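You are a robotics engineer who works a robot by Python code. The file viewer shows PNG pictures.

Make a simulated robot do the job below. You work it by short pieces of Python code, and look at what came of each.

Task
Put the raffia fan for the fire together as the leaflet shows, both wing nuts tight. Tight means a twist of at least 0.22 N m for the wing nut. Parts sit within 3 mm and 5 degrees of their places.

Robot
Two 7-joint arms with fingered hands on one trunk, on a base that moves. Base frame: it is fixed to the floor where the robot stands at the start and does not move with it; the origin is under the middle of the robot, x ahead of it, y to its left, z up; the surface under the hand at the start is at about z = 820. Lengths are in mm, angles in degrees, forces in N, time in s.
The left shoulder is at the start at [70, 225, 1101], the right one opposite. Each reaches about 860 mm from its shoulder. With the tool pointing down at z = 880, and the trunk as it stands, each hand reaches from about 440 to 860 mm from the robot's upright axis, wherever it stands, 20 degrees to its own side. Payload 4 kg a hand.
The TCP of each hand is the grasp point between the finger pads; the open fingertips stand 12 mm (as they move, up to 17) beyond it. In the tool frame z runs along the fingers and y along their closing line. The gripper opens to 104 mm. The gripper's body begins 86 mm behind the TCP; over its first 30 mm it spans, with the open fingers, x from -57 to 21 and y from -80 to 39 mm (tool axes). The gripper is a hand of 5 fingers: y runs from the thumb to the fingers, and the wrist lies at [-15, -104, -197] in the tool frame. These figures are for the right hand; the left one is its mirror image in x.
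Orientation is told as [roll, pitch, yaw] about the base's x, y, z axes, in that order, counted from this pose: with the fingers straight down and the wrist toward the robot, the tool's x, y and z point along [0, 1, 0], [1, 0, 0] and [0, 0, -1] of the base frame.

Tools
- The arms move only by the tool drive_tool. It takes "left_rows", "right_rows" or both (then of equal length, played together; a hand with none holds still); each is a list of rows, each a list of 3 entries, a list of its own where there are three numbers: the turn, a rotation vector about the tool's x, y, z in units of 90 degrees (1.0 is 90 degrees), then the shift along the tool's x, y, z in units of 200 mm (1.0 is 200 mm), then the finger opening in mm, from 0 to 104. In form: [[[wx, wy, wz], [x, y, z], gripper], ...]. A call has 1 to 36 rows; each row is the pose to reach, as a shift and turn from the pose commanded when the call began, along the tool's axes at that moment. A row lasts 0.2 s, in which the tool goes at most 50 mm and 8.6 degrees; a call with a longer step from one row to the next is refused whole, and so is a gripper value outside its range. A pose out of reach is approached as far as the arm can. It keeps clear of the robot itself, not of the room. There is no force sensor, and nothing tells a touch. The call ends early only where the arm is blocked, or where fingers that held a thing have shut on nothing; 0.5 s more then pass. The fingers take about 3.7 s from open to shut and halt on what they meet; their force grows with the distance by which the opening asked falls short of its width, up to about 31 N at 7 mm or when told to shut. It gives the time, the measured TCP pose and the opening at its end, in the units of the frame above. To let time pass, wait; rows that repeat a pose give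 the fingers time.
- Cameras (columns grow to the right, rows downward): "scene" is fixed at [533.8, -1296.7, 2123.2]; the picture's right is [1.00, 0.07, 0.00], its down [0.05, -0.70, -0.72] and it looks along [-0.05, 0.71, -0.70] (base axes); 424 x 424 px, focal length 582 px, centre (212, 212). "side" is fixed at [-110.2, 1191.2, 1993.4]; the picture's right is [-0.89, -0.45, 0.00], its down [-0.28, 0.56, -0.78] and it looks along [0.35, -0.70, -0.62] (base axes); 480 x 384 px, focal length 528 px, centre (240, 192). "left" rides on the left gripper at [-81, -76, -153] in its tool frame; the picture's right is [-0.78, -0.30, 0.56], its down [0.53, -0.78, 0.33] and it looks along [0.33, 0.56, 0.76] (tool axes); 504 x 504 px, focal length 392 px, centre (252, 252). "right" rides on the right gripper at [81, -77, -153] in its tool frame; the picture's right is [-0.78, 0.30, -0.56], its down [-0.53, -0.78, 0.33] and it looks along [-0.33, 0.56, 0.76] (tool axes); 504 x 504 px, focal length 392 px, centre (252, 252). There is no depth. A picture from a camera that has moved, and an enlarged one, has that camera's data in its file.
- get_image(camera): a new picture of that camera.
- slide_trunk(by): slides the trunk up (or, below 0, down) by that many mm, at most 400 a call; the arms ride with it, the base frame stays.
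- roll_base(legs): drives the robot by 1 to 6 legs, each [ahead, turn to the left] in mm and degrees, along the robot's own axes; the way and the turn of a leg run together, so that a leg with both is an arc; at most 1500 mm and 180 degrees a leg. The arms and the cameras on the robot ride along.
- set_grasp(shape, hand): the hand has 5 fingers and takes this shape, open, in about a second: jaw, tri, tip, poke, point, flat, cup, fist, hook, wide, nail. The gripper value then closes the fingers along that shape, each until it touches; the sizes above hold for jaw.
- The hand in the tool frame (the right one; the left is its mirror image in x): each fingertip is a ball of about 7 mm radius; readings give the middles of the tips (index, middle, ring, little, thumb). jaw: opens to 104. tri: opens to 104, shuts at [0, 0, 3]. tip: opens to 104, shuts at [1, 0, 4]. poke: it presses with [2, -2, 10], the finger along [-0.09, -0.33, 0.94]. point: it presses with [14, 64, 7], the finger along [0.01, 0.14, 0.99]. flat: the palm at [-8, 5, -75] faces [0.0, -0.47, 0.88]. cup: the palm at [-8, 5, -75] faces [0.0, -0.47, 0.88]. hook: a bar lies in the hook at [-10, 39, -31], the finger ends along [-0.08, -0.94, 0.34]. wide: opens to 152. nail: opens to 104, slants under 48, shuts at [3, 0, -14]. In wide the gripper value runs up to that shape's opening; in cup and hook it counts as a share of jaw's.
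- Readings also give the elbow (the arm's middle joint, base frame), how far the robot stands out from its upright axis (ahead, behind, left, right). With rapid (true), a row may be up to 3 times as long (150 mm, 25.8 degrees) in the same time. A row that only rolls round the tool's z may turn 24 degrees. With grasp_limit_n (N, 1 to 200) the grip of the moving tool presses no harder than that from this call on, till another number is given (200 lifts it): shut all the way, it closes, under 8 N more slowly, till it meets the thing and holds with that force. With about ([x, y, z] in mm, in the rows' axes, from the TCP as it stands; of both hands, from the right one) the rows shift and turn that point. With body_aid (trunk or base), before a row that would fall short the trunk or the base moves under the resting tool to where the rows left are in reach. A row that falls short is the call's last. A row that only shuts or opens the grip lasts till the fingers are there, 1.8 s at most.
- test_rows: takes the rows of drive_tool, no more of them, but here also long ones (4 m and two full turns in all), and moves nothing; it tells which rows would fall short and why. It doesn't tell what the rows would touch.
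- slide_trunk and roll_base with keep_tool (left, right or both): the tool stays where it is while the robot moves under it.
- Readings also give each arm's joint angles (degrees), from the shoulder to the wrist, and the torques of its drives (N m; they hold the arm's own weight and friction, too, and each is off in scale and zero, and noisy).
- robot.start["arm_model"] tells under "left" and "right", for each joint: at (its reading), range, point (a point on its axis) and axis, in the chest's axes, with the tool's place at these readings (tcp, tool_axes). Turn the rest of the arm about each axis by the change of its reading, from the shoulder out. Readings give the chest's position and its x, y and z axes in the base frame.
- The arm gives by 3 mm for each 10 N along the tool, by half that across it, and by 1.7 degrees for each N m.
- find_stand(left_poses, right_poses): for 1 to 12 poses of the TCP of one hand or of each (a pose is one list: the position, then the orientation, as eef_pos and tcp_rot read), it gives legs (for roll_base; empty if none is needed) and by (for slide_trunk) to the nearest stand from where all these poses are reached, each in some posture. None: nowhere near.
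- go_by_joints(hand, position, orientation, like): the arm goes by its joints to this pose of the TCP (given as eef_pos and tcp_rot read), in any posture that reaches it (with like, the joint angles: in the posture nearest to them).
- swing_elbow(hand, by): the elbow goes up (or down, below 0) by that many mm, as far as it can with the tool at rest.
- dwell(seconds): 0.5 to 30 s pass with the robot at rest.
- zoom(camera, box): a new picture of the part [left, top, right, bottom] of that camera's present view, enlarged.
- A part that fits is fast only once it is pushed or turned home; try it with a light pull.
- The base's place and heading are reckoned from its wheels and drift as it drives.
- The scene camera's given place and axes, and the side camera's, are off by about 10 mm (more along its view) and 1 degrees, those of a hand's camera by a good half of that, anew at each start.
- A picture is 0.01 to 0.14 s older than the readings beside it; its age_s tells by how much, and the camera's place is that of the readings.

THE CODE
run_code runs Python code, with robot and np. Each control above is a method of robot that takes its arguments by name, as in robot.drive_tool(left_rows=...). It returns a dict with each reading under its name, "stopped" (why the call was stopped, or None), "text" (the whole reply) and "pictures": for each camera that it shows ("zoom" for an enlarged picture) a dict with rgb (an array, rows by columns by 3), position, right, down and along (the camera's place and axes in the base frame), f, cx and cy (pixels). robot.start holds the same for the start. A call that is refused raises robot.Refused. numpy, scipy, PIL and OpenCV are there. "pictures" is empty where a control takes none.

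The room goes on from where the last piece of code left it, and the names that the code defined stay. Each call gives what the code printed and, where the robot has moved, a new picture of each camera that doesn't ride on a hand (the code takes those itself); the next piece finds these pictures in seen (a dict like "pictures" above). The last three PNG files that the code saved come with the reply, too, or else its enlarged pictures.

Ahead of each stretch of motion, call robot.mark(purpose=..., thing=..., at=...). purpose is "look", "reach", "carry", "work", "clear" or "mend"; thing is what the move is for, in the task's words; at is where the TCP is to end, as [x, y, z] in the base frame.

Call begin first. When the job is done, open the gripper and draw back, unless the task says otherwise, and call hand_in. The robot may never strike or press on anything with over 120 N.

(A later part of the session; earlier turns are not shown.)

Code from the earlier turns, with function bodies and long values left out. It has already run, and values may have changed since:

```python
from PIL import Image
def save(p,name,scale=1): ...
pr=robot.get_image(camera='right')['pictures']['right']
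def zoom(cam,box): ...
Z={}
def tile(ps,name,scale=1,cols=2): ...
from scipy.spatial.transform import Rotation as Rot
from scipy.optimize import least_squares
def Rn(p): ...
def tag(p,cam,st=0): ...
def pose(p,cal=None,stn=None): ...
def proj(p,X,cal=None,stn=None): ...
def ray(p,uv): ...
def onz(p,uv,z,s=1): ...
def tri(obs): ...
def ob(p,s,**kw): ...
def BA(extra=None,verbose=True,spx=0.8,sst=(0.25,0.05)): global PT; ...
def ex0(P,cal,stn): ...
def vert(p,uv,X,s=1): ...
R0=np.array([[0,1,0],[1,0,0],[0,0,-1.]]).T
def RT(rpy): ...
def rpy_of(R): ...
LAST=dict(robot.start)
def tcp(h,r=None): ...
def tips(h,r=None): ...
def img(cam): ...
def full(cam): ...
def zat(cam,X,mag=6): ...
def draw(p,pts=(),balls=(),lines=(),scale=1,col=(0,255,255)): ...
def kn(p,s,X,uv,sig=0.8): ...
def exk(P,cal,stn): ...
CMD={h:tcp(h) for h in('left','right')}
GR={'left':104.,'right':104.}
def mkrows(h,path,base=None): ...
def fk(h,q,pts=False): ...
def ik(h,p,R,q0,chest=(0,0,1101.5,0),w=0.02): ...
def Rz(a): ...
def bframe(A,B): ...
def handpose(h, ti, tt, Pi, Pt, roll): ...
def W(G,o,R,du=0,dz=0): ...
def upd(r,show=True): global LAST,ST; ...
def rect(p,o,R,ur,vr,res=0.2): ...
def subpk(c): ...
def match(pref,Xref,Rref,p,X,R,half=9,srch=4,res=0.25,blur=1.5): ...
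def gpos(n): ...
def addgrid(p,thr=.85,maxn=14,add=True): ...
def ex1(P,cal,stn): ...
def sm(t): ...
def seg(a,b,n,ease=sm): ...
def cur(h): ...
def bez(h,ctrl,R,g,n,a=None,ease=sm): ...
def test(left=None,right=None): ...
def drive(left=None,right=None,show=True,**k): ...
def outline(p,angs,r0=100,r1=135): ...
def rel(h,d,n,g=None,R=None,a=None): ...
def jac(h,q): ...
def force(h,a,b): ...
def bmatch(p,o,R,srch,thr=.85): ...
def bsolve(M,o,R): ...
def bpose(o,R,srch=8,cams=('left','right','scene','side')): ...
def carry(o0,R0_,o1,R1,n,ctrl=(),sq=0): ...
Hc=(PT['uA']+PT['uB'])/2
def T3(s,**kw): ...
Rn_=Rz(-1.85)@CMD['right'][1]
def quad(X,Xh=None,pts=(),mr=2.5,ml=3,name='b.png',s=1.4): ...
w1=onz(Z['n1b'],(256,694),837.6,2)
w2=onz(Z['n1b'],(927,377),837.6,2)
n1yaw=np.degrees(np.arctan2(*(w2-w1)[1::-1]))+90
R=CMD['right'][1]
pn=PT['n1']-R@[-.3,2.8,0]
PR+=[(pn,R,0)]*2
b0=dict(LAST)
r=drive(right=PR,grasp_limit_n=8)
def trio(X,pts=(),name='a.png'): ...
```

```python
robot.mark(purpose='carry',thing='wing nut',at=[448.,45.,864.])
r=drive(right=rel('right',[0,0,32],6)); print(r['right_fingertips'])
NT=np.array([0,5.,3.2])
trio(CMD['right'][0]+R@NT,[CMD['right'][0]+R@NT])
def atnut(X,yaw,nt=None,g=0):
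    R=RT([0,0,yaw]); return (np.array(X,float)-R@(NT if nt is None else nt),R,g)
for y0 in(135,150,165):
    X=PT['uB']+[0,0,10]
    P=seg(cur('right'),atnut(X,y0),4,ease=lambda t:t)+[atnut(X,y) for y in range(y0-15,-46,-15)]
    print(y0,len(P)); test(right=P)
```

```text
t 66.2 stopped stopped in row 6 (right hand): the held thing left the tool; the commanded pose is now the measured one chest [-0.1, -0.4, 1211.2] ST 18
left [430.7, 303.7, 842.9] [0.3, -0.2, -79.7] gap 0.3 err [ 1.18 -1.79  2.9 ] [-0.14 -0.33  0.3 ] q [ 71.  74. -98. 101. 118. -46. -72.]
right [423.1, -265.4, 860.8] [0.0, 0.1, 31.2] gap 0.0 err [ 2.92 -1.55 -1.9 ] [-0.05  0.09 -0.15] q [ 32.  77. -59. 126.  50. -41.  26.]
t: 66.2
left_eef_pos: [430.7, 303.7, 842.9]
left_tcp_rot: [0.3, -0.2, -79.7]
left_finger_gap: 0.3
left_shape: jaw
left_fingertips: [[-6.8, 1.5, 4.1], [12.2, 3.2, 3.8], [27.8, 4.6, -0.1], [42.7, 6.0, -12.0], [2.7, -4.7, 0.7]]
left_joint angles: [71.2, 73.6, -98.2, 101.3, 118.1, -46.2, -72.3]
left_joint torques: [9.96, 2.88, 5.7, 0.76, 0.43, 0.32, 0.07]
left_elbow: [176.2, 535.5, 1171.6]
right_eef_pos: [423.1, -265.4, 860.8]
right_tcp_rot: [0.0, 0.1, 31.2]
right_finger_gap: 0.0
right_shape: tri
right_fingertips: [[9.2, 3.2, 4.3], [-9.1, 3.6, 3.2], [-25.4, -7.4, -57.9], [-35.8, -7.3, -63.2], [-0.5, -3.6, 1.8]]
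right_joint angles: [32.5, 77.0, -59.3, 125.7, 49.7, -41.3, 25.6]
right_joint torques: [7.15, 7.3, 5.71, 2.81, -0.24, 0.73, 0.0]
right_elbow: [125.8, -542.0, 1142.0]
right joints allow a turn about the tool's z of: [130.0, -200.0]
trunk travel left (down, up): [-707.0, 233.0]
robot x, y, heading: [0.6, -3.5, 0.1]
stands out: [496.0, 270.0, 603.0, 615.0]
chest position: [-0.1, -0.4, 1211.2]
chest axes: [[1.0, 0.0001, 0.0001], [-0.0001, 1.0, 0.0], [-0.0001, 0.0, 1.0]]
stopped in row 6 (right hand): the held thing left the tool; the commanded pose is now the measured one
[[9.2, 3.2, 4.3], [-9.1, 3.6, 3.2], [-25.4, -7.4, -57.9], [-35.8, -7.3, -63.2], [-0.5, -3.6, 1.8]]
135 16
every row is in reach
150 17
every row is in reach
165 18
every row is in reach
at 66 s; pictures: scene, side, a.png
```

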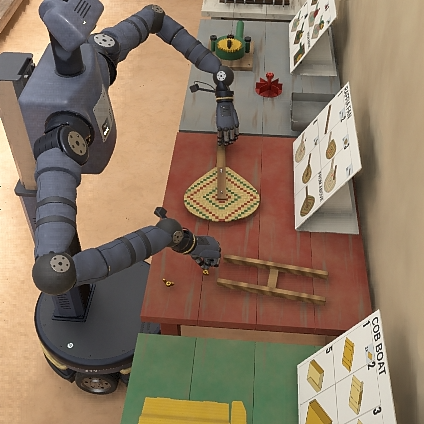

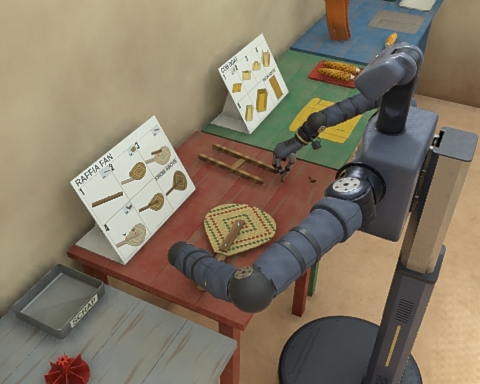

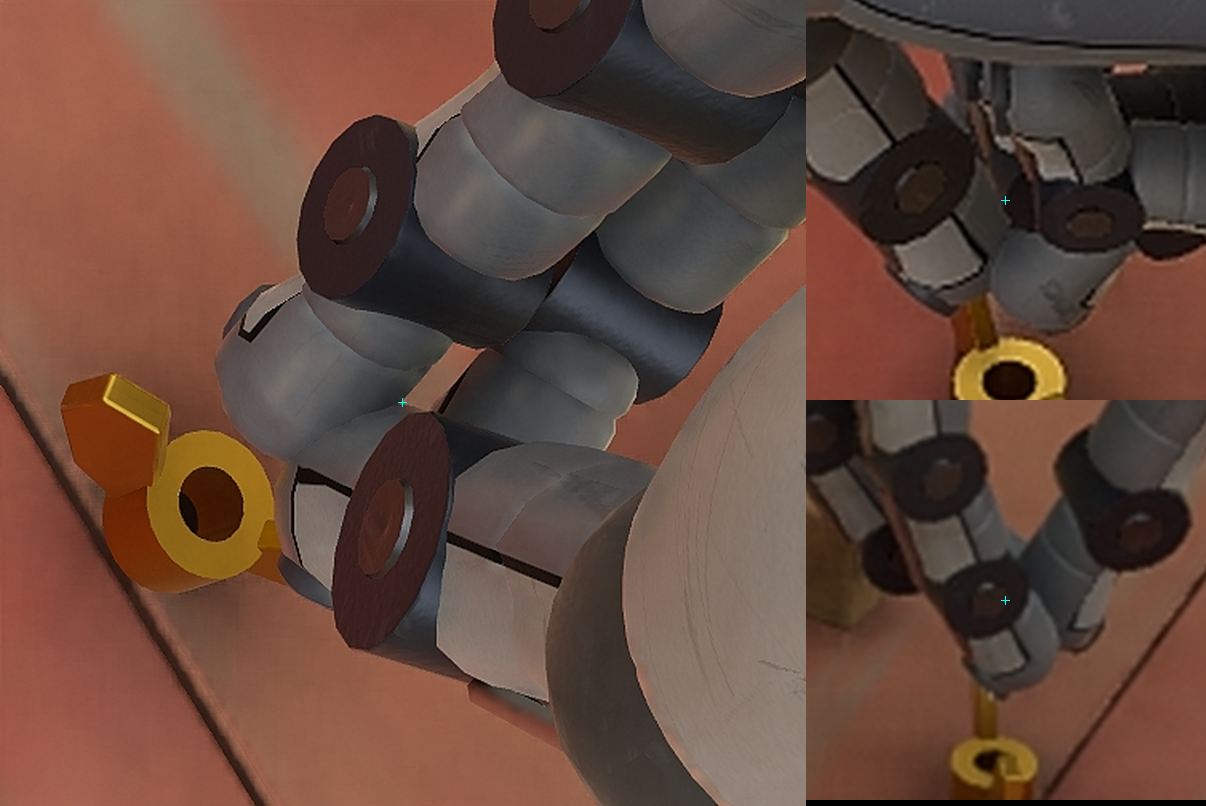

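```python
CMD['right']=tcp('right')
n1=onz(Z['r'],(210.5,504),828,1.6); print(n1)
robot.mark(purpose='mend',thing='wing nut',at=[float(n1[0]),float(n1[1]),825.])
r=upd(robot.set_grasp(shape='nail',hand='right')); GR['right']=104; print(r['right_fingertips'])
R=RT([0,0,n1yaw]); pn=n1-R@[2,0,0]; pn[2]=852
p0=CMD['right'][0]
PR=seg(cur('right'),(p0,R,60),7); PR+=seg(PR[-1],(pn,R,24),8)
r=drive(right=PR); print(r['right_fingertips']); print(tips('right')[[0,4]])
trio(n1+[0,0,14],[n1]+list(tips('right')[[0,4]]))
save(full('right'),'b.png',2)
```

```text
[ 424.27 -263.34  828.  ]
t 67.1 stopped None chest [-0.0, -0.5, 1211.3] ST 19
left [430.7, 303.6, 842.9] [0.3, -0.1, -79.7] gap 0.3 err [ 1.18 -1.89  2.9 ] [-0.05 -0.31  0.3 ] q [ 71.  74. -98. 101. 118. -46. -72.]
right [423.1, -265.4, 860.6] [0.1, 0.1, 31.2] gap 94.4 err [ 0.   0.  -0.2] [ 0.09  0.05 -0.  ] q [ 32.  77. -59. 126.  50. -41.  26.]
[[1.0, 54.8, 2.7], [-9.1, -5.7, -43.9], [-24.3, -6.3, -58.0], [-35.5, -7.8, -62.9], [0.0, -56.2, 2.5]]
t 81.1 stopped None chest [-0.1, -0.5, 1211.3] ST 20
left [430.7, 303.6, 842.9] [0.3, -0.1, -79.7] gap 0.3 err [ 1.18 -1.89  2.9 ] [-0.05 -0.31  0.3 ] q [ 71.  74. -98. 101. 118. -46. -72.]
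right [423.5, -264.2, 853.3] [0.0, 0.0, 31.2] gap 24.3 err [-1.81  0.85  1.3 ] [-0.   -0.   -0.15] q [ 32.  76. -60. 124.  49. -41.  26.]
[[1.9, 18.7, -14.0], [-9.2, -3.8, -47.1], [-24.5, -6.3, -55.2], [-35.3, -8.3, -61.9], [3.3, -19.8, -15.0]]
[[ 438.51 -252.89  867.3 ]
 [ 404.85 -271.63  868.3 ]]
at 81 s; pictures: scene, side, a.png, b.png
```

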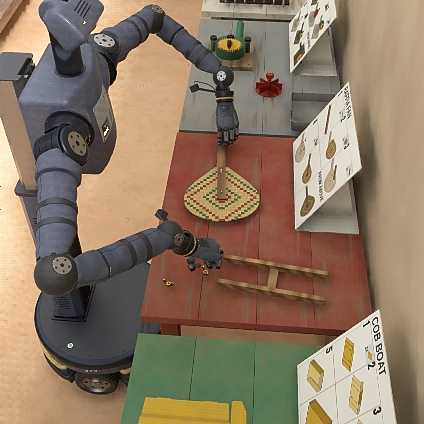

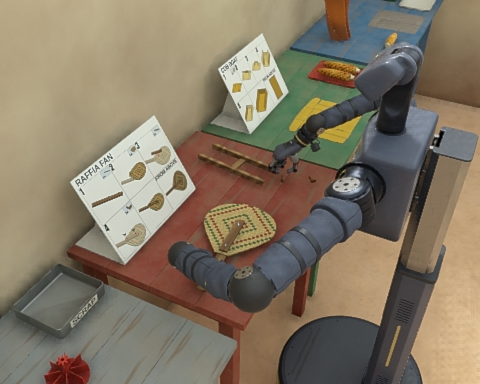

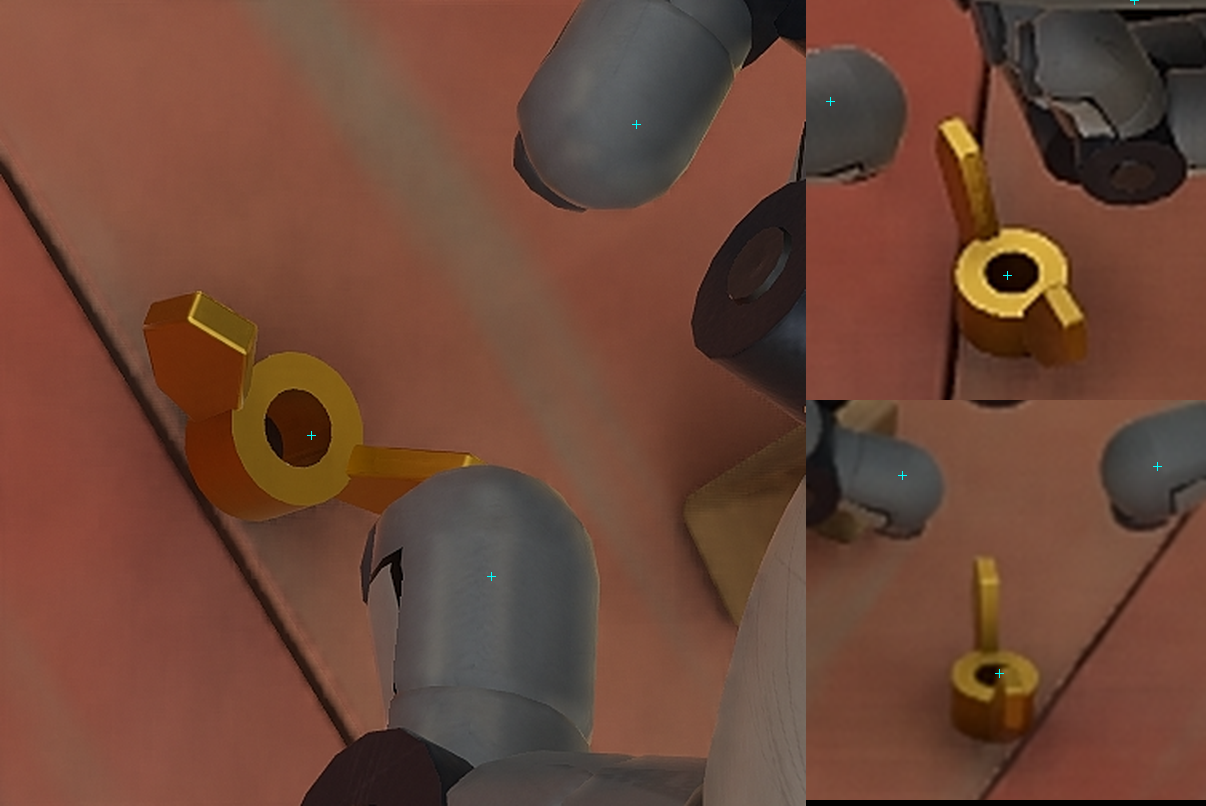

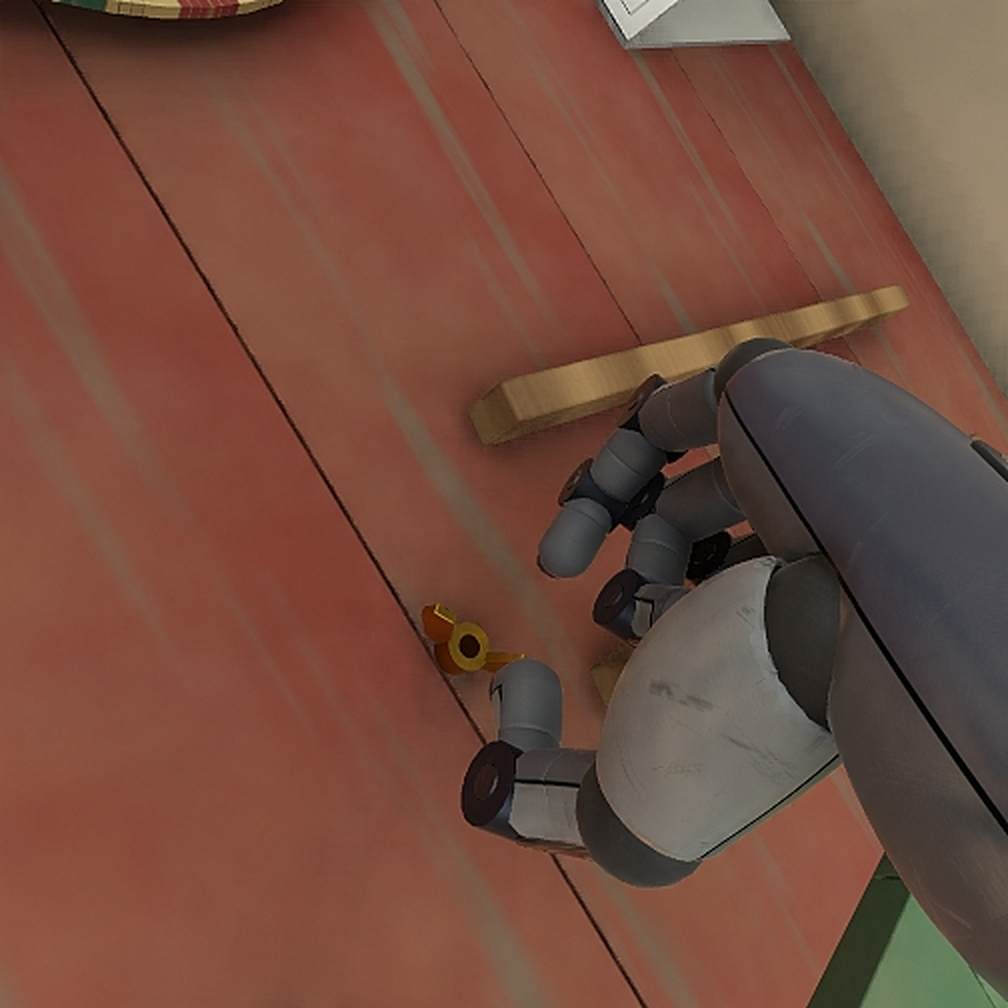

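```python
def cr(k,uv):
    l,t,s=Z[k]['crop']; return (Z[k],(np.array(uv,float)-[806,400 if k=='d' else 0]+[l,t])/s)
def T4(r=None,s=None,d=None): return tri(([(Z['r'],np.array(r)/1.6)] if r else [])+([cr('s',s)] if s else [])+([cr('d',d)] if d else []))
print(T4((298,428),(1012,272),(994,675))); n1=onz(Z['r'],(298,428),828,1.6); print(n1)
def onpl(p,uv,X,n,s=1):
    o,d=ray(p,np.array(uv)/s); return o+d*((X-o)@n)/(d@n)
for uv in [(189,313),(247,348),(240,408),(200,420),(157,378),(144,328),(348,474)]:
    X=onpl(Z['r'],uv,n1-1.25*R[:,1],R[:,1],1.6); print(uv,round((X-n1)@R[:,0],1),round(X[2]-820,1))
w1=onz(Z['sn'],(97,413),837.6,2); w2=onz(Z['sn'],(227,462),837.6,2); e=(w2-w1)/np.linalg.norm(w2-w1); nn=np.cross([0,0,1],e); print(w1,w2,np.degrees(np.arctan2(e[1],e[0])))
z=zat('scene',PT['n2']); im,_=rect(z,np.array([*PT['n2'][:2],820])-1.25*nn,np.array([[0,0,-1],e,nn]).T,(-22,3),(-22,22),.05)
z2=zat('side',PT['n2']); im2,_=rect(z2,np.array([*PT['n2'][:2],820])+1.25*nn,np.array([[0,0,-1],e,nn]).T,(-22,3),(-22,22),.05)
for I in(im,im2):
    for k in range(-20,21,5): I[:,int((k+22)/.05)]=255
    for k in range(0,21,5): I[int((22-k)/.05),:]=255
tile([im,im2],'a.png',cols=1)
```

```text
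(array([ 424.55, -262.39,  827.63]), [0.708408800788531, 0.12782781038923013, 0.6291212268207876])
[ 423.51 -262.07  828.  ]
(189, 313) 17.3 18.9
(247, 348) 11.6 18.8
(240, 408) 5.8 8.4
(200, 420) 6.2 2.2
(157, 378) 12.5 5.3
(144, 328) 17.9 12.3
(348, 474) -6.0 7.8
[ 310.08 -305.81  837.6 ] [ 341.63 -317.39  837.6 ] -20.15080170549067
at 81 s; pictures: a.png
```

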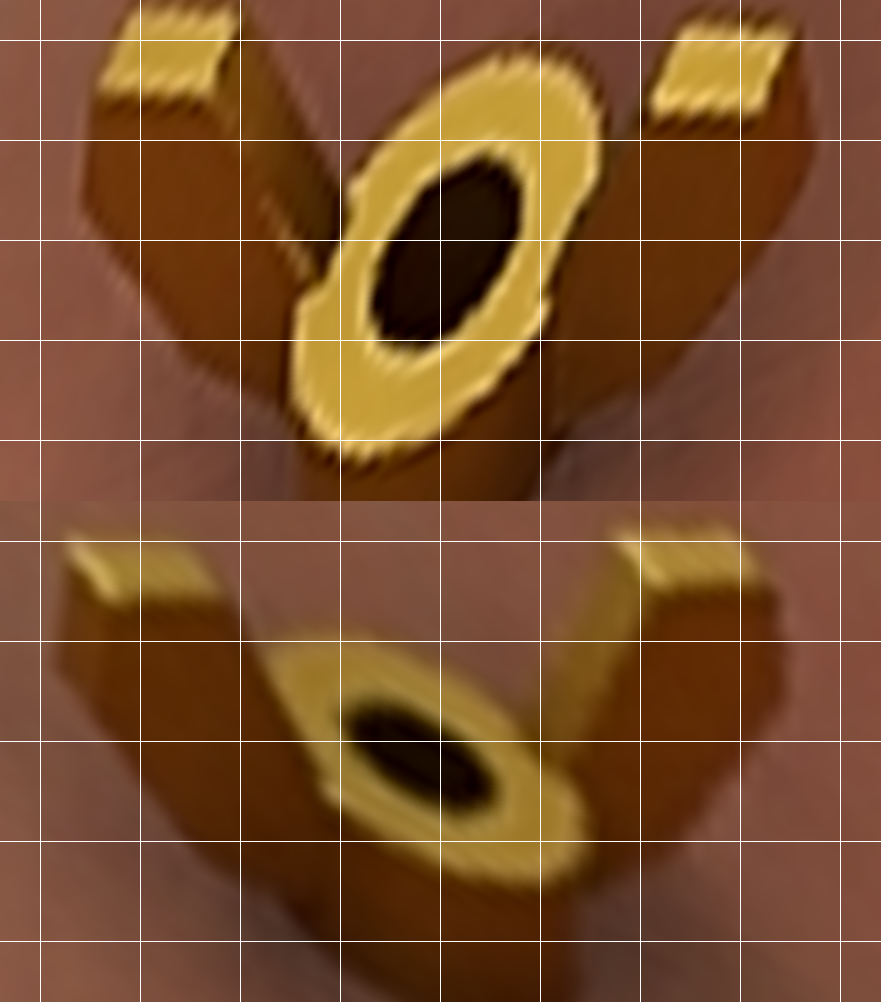

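```python
CMD['right']=(CMD['right'][0]+np.array([-1.3,.6,.9]),CMD['right'][1])
n1=np.array([424.2,-262.2,828.])
NT=np.array([15.1,0,-10.8])   # hub top centre in the tool frame
a=atnut(n1,n1yaw,g=24)
robot.mark(purpose='reach',thing='wing nut',at=list(map(float,a[0])))
b0=dict(LAST); r=drive(right=bez('right',[a[0]+[0,0,22],a[0]],a[1],24,8)); print(r['right_fingertips'],force('right',b0,r))
print((tips('right')[[0,4]]-n1)@R)
trio(n1,[n1]+list(tips('right')[[0,4]]))
```

```text
t 82.9 stopped None chest [-0.0, -0.5, 1211.3] ST 21
left [430.7, 303.6, 842.9] [0.3, -0.1, -79.7] gap 0.3 err [ 1.18 -1.89  2.9 ] [-0.05 -0.31  0.3 ] q [ 71.  74. -98. 101. 118. -46. -72.]
right [431.8, -275.3, 818.1] [-0.2, 0.0, 31.3] gap 24.4 err [-0.25 -0.2   0.9 ] [-0.17 -0.1  -0.05] q [ 30.  74. -61. 118.  47. -36.  23.]
[[1.9, 18.7, -14.0], [-9.2, -3.8, -47.1], [-24.5, -6.3, -55.2], [-35.3, -8.3, -61.9], [3.3, -19.8, -15.0]] [ 1.84  0.58 -1.98]
[[-13.21  18.38  -4.09]
 [-11.77 -20.12  -5.09]]
at 83 s; pictures: scene, side, a.png
```

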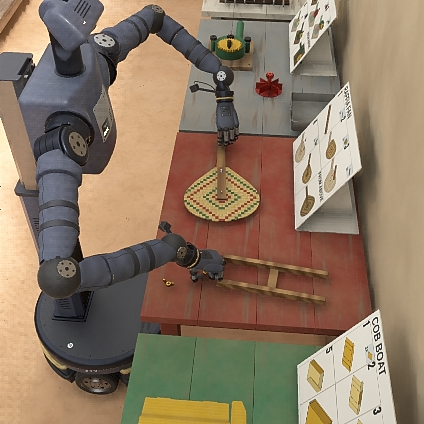

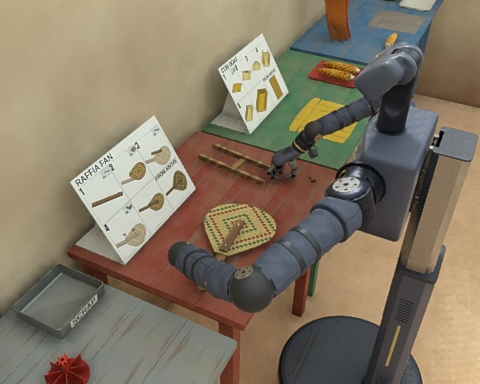

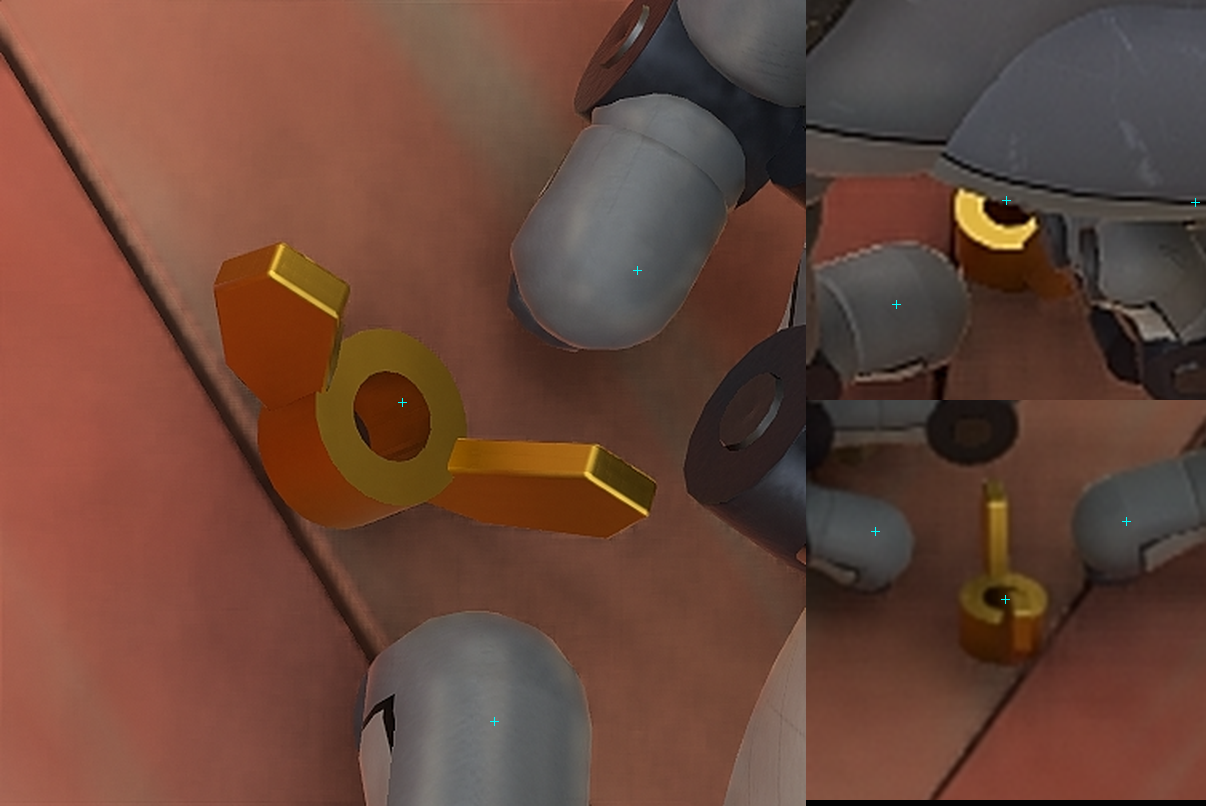

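```python
bi=T4(r=(598,262),d=(868,545))[0]; bt=T4(r=(477,722),d=(1124,528),s=(903,312))[0]; nc=T4(r=(392,416),d=(1003,597))[0]
print((bi-nc)@R,(bt-nc)@R,nc)
mid=((bi+bt)/2-nc)@R; print(mid)
if abs(mid[0]+12.5)<2 and abs(mid[2]+3.5)<2:
    p=CMD['right'][0]
    robot.mark(purpose='reach',thing='wing nut',at=list(map(float,p)))
    r=drive(right=[(p,R,0)]*2,grasp_limit_n=9); print(r['right_fingertips'])
    trio(n1,[n1])
```

```text
[-11.16  19.54  -2.53] [-11.29 -19.52  -4.23] [ 424.33 -262.79  827.29]
[-11.22   0.01  -3.38]
t 85.2 stopped None chest [-0.1, -0.5, 1211.3] ST 22
left [430.7, 303.6, 842.9] [0.3, -0.1, -79.7] gap 0.3 err [ 1.18 -1.89  2.9 ] [-0.05 -0.31  0.3 ] q [ 71.  74. -98. 101. 118. -46. -72.]
right [431.8, -275.4, 817.9] [-0.2, 0.1, 31.2] gap 0.2 err [-0.25 -0.3   0.7 ] [-0.22 -0.02 -0.14] q [ 30.  74. -61. 118.  47. -36.  23.]
[[3.4, 3.0, -14.3], [-8.6, -4.0, -54.7], [-24.4, -6.6, -62.9], [-35.5, -7.5, -68.1], [2.6, -9.9, -16.3]]
at 85 s; pictures: scene, side, a.png
```

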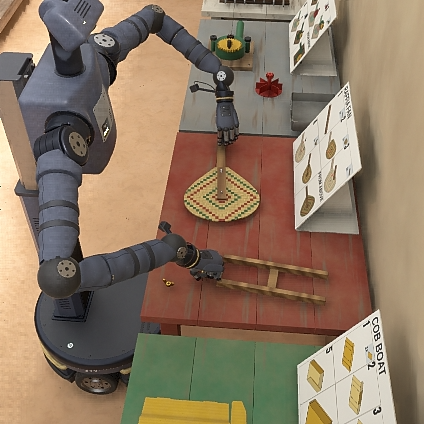

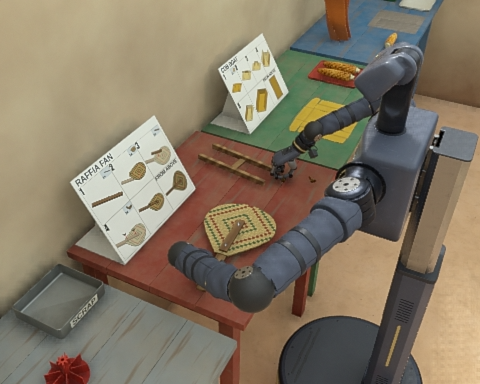

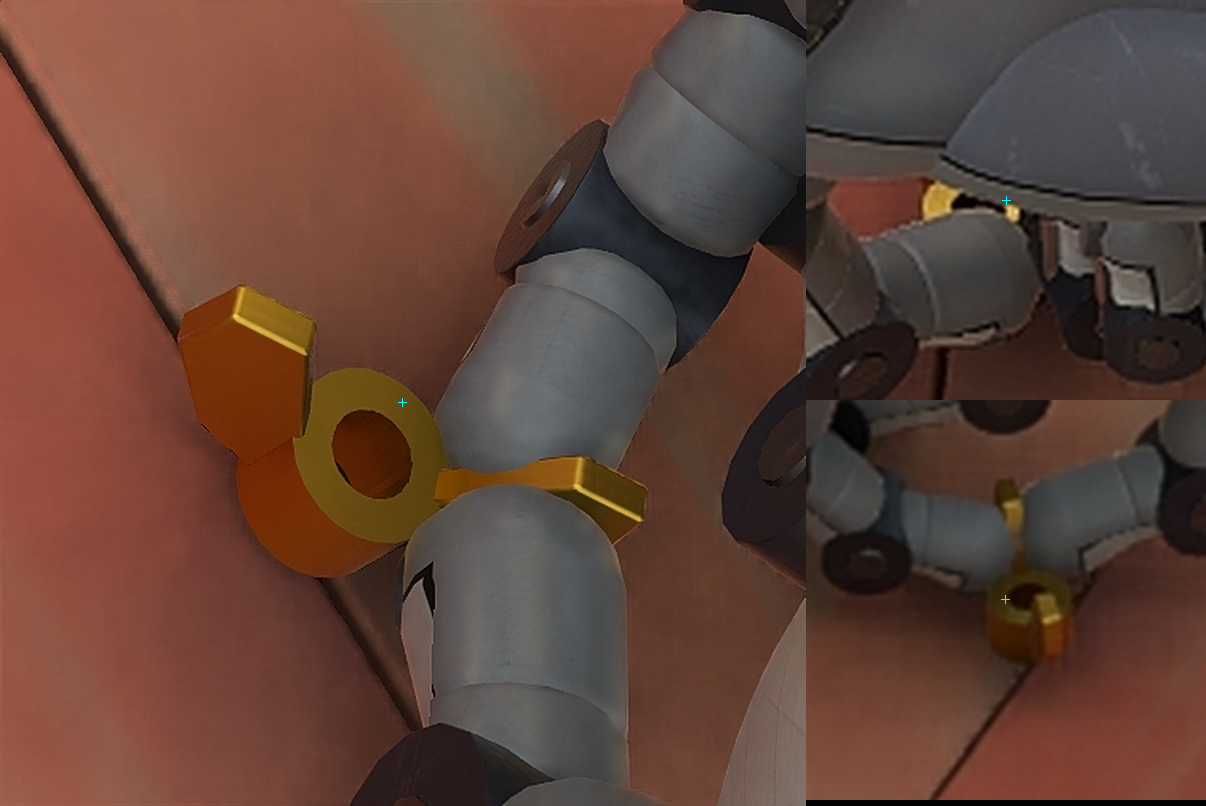

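```python
robot.mark(purpose='carry',thing='wing nut',at=[455.,55.,855.])
r=drive(right=rel('right',[0,0,32],6)); print(r['right_fingertips'])
X=tcp('right')[0]+R@(NT+[0,-3,0]); trio(X)
Z['nh']=zat('right',X+[0,0,3],6); save(Z['nh'],'b.png',2.5); save(Z['n1c'],'c.png',2.5)
```

```text
t 86.8 stopped None chest [-0.1, -0.5, 1211.3] ST 23
left [430.7, 303.6, 843.0] [0.3, -0.1, -79.7] gap 0.3 err [ 1.18 -1.89  3.  ] [-0.05 -0.31  0.3 ] q [ 71.  74. -98. 101. 118. -46. -72.]
right [432.2, -273.9, 849.3] [-0.2, 0.1, 31.2] gap 0.2 err [0.15 1.2  0.1 ] [-0.22 -0.02 -0.14] q [ 32.  76. -59. 122.  51. -39.  22.]
[[3.4, 3.0, -14.3], [-7.7, -3.2, -59.3], [-24.6, -5.5, -64.9], [-37.0, -6.2, -69.8], [2.6, -9.9, -16.3]]
at 87 s; pictures: scene, side, a.png, b.png, c.png
```

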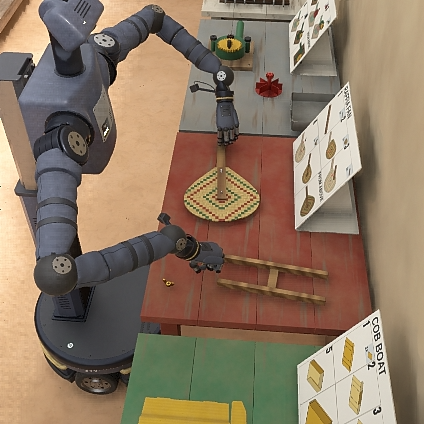

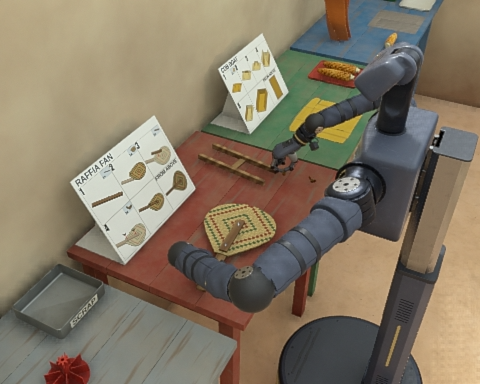

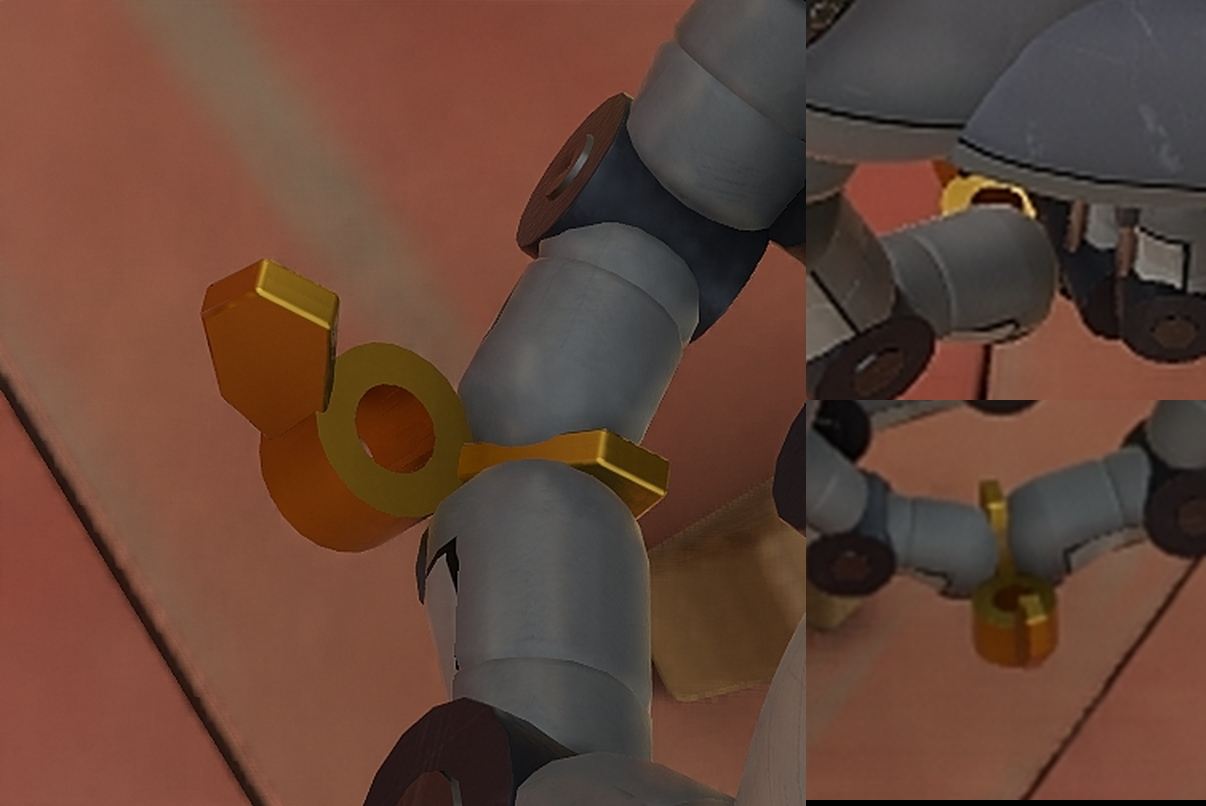

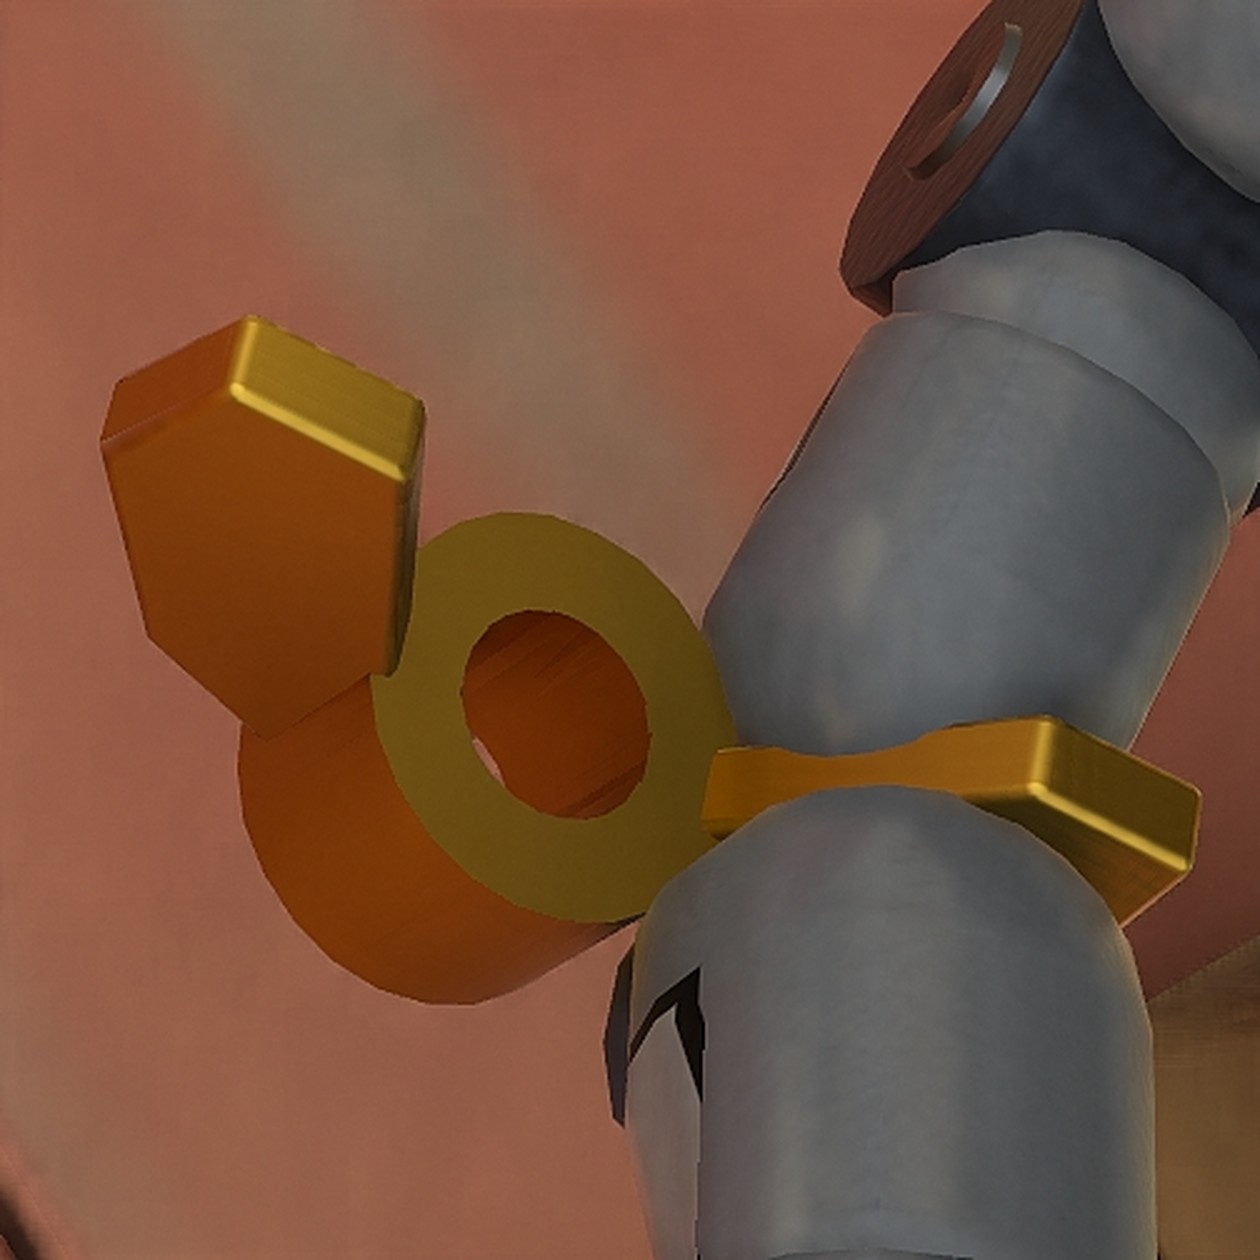

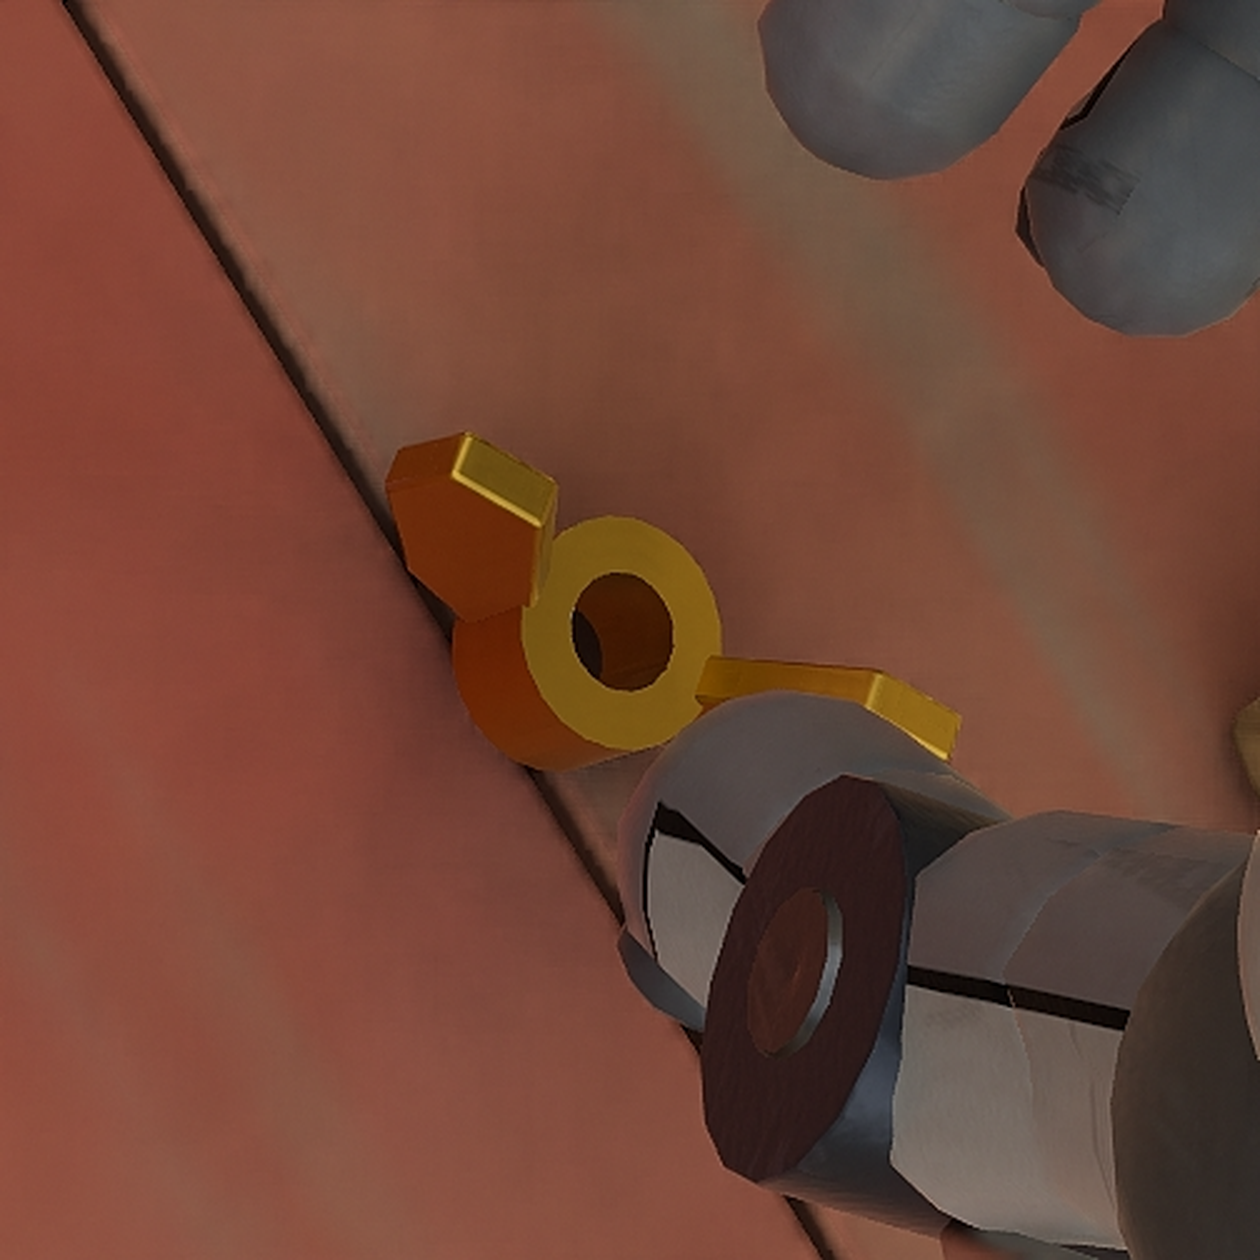

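```python
def nmodel(m):
    xo,xi,zt,t,xm,zm,xl,zl,zr=m
    return dict(c=(0,0,0),oT=(xo,t,zt),oF=(xo,-t,zt),iT=(xi,t,zt),iF=(xi,-t,zt),oT2=(-xo,t,zt),oF2=(-xo,-t,zt),iT2=(-xi,t,zt),iF2=(-xi,-t,zt),mT=(xm,t+.15,zm),lT=(xl,t+.15,zl),root=(6.37,t+.15,zr))
V=[(Z['n1c'],2.5,dict(c=(622,631.5),oT=(457,473),oF=(469,435),iT=(539,523),iF=(555,485),iT2=(868,708),iF2=(880,673),oT2=(948,756),oF2=(961,717),mT=(386,487),lT=(407,570),root=(470,623))),
   (Z['n1b'],2,dict(c=(506.5,515),oT=(263,724),oF=(250,664),iT=(388,665),iF=(372,607),iT2=(828,455),iF2=(817,400),oT2=(932,405),oF2=(920,349)))]
def res(x):
    M=nmodel(x[:9]); r=[]
    for k,(p,s,D) in enumerate(V):
        o=np.array([*x[10+2*k:12+2*k],828]); r+= [proj(p,o+Rz(x[9])@M[n])-np.array(uv)/s for n,uv in D.items()]
    return np.concatenate(r)
S=least_squares(res,[16.8,11.4,10,1.2,18,4,12,-4,-6,121,422.7,-262.6,422.7,-262.6]); print(S.x,np.abs(S.fun).max()); NM=nmodel(S.x[:9])
CT=np.array([81,-77,-153.]); CR=np.linalg.svd(R0.T@Rn(pr)); CR=CR[0]@CR[2]
def nfit(p,s,D,o,Rr,extra=()):
    def res(x):
        Rx=Rot.from_rotvec(x[3:],degrees=True).as_matrix()@Rr
        return np.concatenate([proj(p,o+x[:3]+Rx@NM[n])-np.array(uv)/s for n,uv in D.items()]+[(proj(q,o+x[:3])-uv)/1. for q,uv in extra])
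    S=least_squares(res,np.zeros(6)); print('fit',np.abs(S.fun).max(),np.sqrt(np.diag(np.linalg.inv(S.jac.T@S.jac))))
    return o+S.x[:3],Rot.from_rotvec(S.x[3:],degrees=True).as_matrix()@Rr
no,nR=nfit(Z['nh'],2.5,dict(c=(555,714),oT=(236,387),oF=(251,318),iT=(401,474),iF=(422,405),iT2=(1036,788),iF2=(1046,720),oT2=(1185,868),oF2=(1199,793),mT=(102,441),lT=(148,636),root=(261,738)),X,Rz(121),[cr('d',(1012,599))])
p,Rt=tcp('right'); NP=Rt.T@(no-p); NR=Rt.T@nR; print(no,nR,NP,np.degrees(NR[:2,2]),CMD['right'][1].T@(no-CMD['right'][0]))
```

```text
[  16.72   11.07    9.75    1.16   17.89    4.15   11.73   -4.32   -6.25  121.41  422.32 -262.49  422.77 -262.64] 1.1408955827913587
fit 2.3625181963854516 [0.2  0.06 0.27 0.23 0.25 0.17]
[ 420.21 -263.69  859.85] [[-0.58 -0.81  0.05]
 [ 0.81 -0.57  0.1 ]
 [-0.05  0.1   0.99]] [ 14.91  -4.99 -10.59] [2.84 5.41] [ 15.9   -4.19 -10.65]
at 87 s; pictures: none, as the robot has not moved
```

```python
NP=np.array([15.2,-4.7,-10.6])
def nutpose(X,ang,g=0):
    Rt=Rz(ang)@NR.T; return (np.array(X,float)-Rt@NP,Rt,g)
uA=np.array([440.6,150.1,852.]); uB=np.array([448.2,45.4,851.8])
ang=245.; NX=uB+[0,0,12.5]
a=nutpose(NX,ang); p0=CMD['right'][0]
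PR=bez('right',[p0+[0,30,35],a[0]+[0,0,40],a[0]],a[1],0,23)
if test(right=PR[1::2]+[PR[-1]]+[nutpose(NX-[0,0,6],y) for y in np.arange(ang-15,ang-200,-15)]):
    robot.mark(purpose='carry',thing='wing nut',at=list(map(float,a[0])))
    r=drive(right=PR); print(r['right_fingertips']); print([l for l in r['text'].split('\n') if 'allow' in l])
def four(X,pts=(),name='a.png',mr=5,ml=6):
    Z['s']=zat('scene',X); Z['d']=zat('side',X); Z['r']=zat('right',X,mr); Z['l']=zat('left',X,ml)
    def crop(p,s,w):
        im=draw(p,pts=pts,scale=s); u,v=proj(p,X)*s; l=int(min(max(0,u-w/2),im.shape[1]-w)); t=int(min(max(0,v-w/2),im.shape[0]-w)); p['crop']=(l,t,s); return im[t:t+w,l:l+w]
    tile([crop(Z['r'],1.4,700),crop(Z['l'],2.5,700),crop(Z['s'],5,700),crop(Z['d'],5,700)],name)
def O4(k,uv):
    l,t,s=Z[k]['crop']; return (Z[k],(np.array(uv,float)-dict(r=(0,0),l=(700,0),s=(0,700),d=(700,700))[k]+[l,t])/s)
def Q(**kw): return tri([O4(k,v) for k,v in kw.items()])
four(NX-[0,0,4],[NX,uB])
```

```text
every row is in reach
t 91.9 stopped None chest [-0.1, -0.3, 1211.6] ST 24
left [430.7, 303.7, 843.0] [0.3, -0.1, -79.7] gap 0.3 err [ 1.18 -1.79  3.  ] [-0.05 -0.31  0.3 ] q [ 71.  74. -98. 101. 118. -46. -72.]
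right [451.4, 62.6, 854.0] [2.8, -5.2, 150.7] gap 0.2 err [1.08 1.6  0.55] [-0.06 -0.22 -0.14] q [ 63.   1. -75.  56. 101. -95. -97.]
[[4.6, 4.4, -13.7], [-7.7, -3.2, -59.3], [-24.9, -4.4, -66.4], [-37.0, -6.2, -69.8], [2.4, -9.9, -15.1]]
["right joints allow a turn about the tool's z of: [250.0, -80.0]"]
at 92 s; pictures: scene, side, a.png
```

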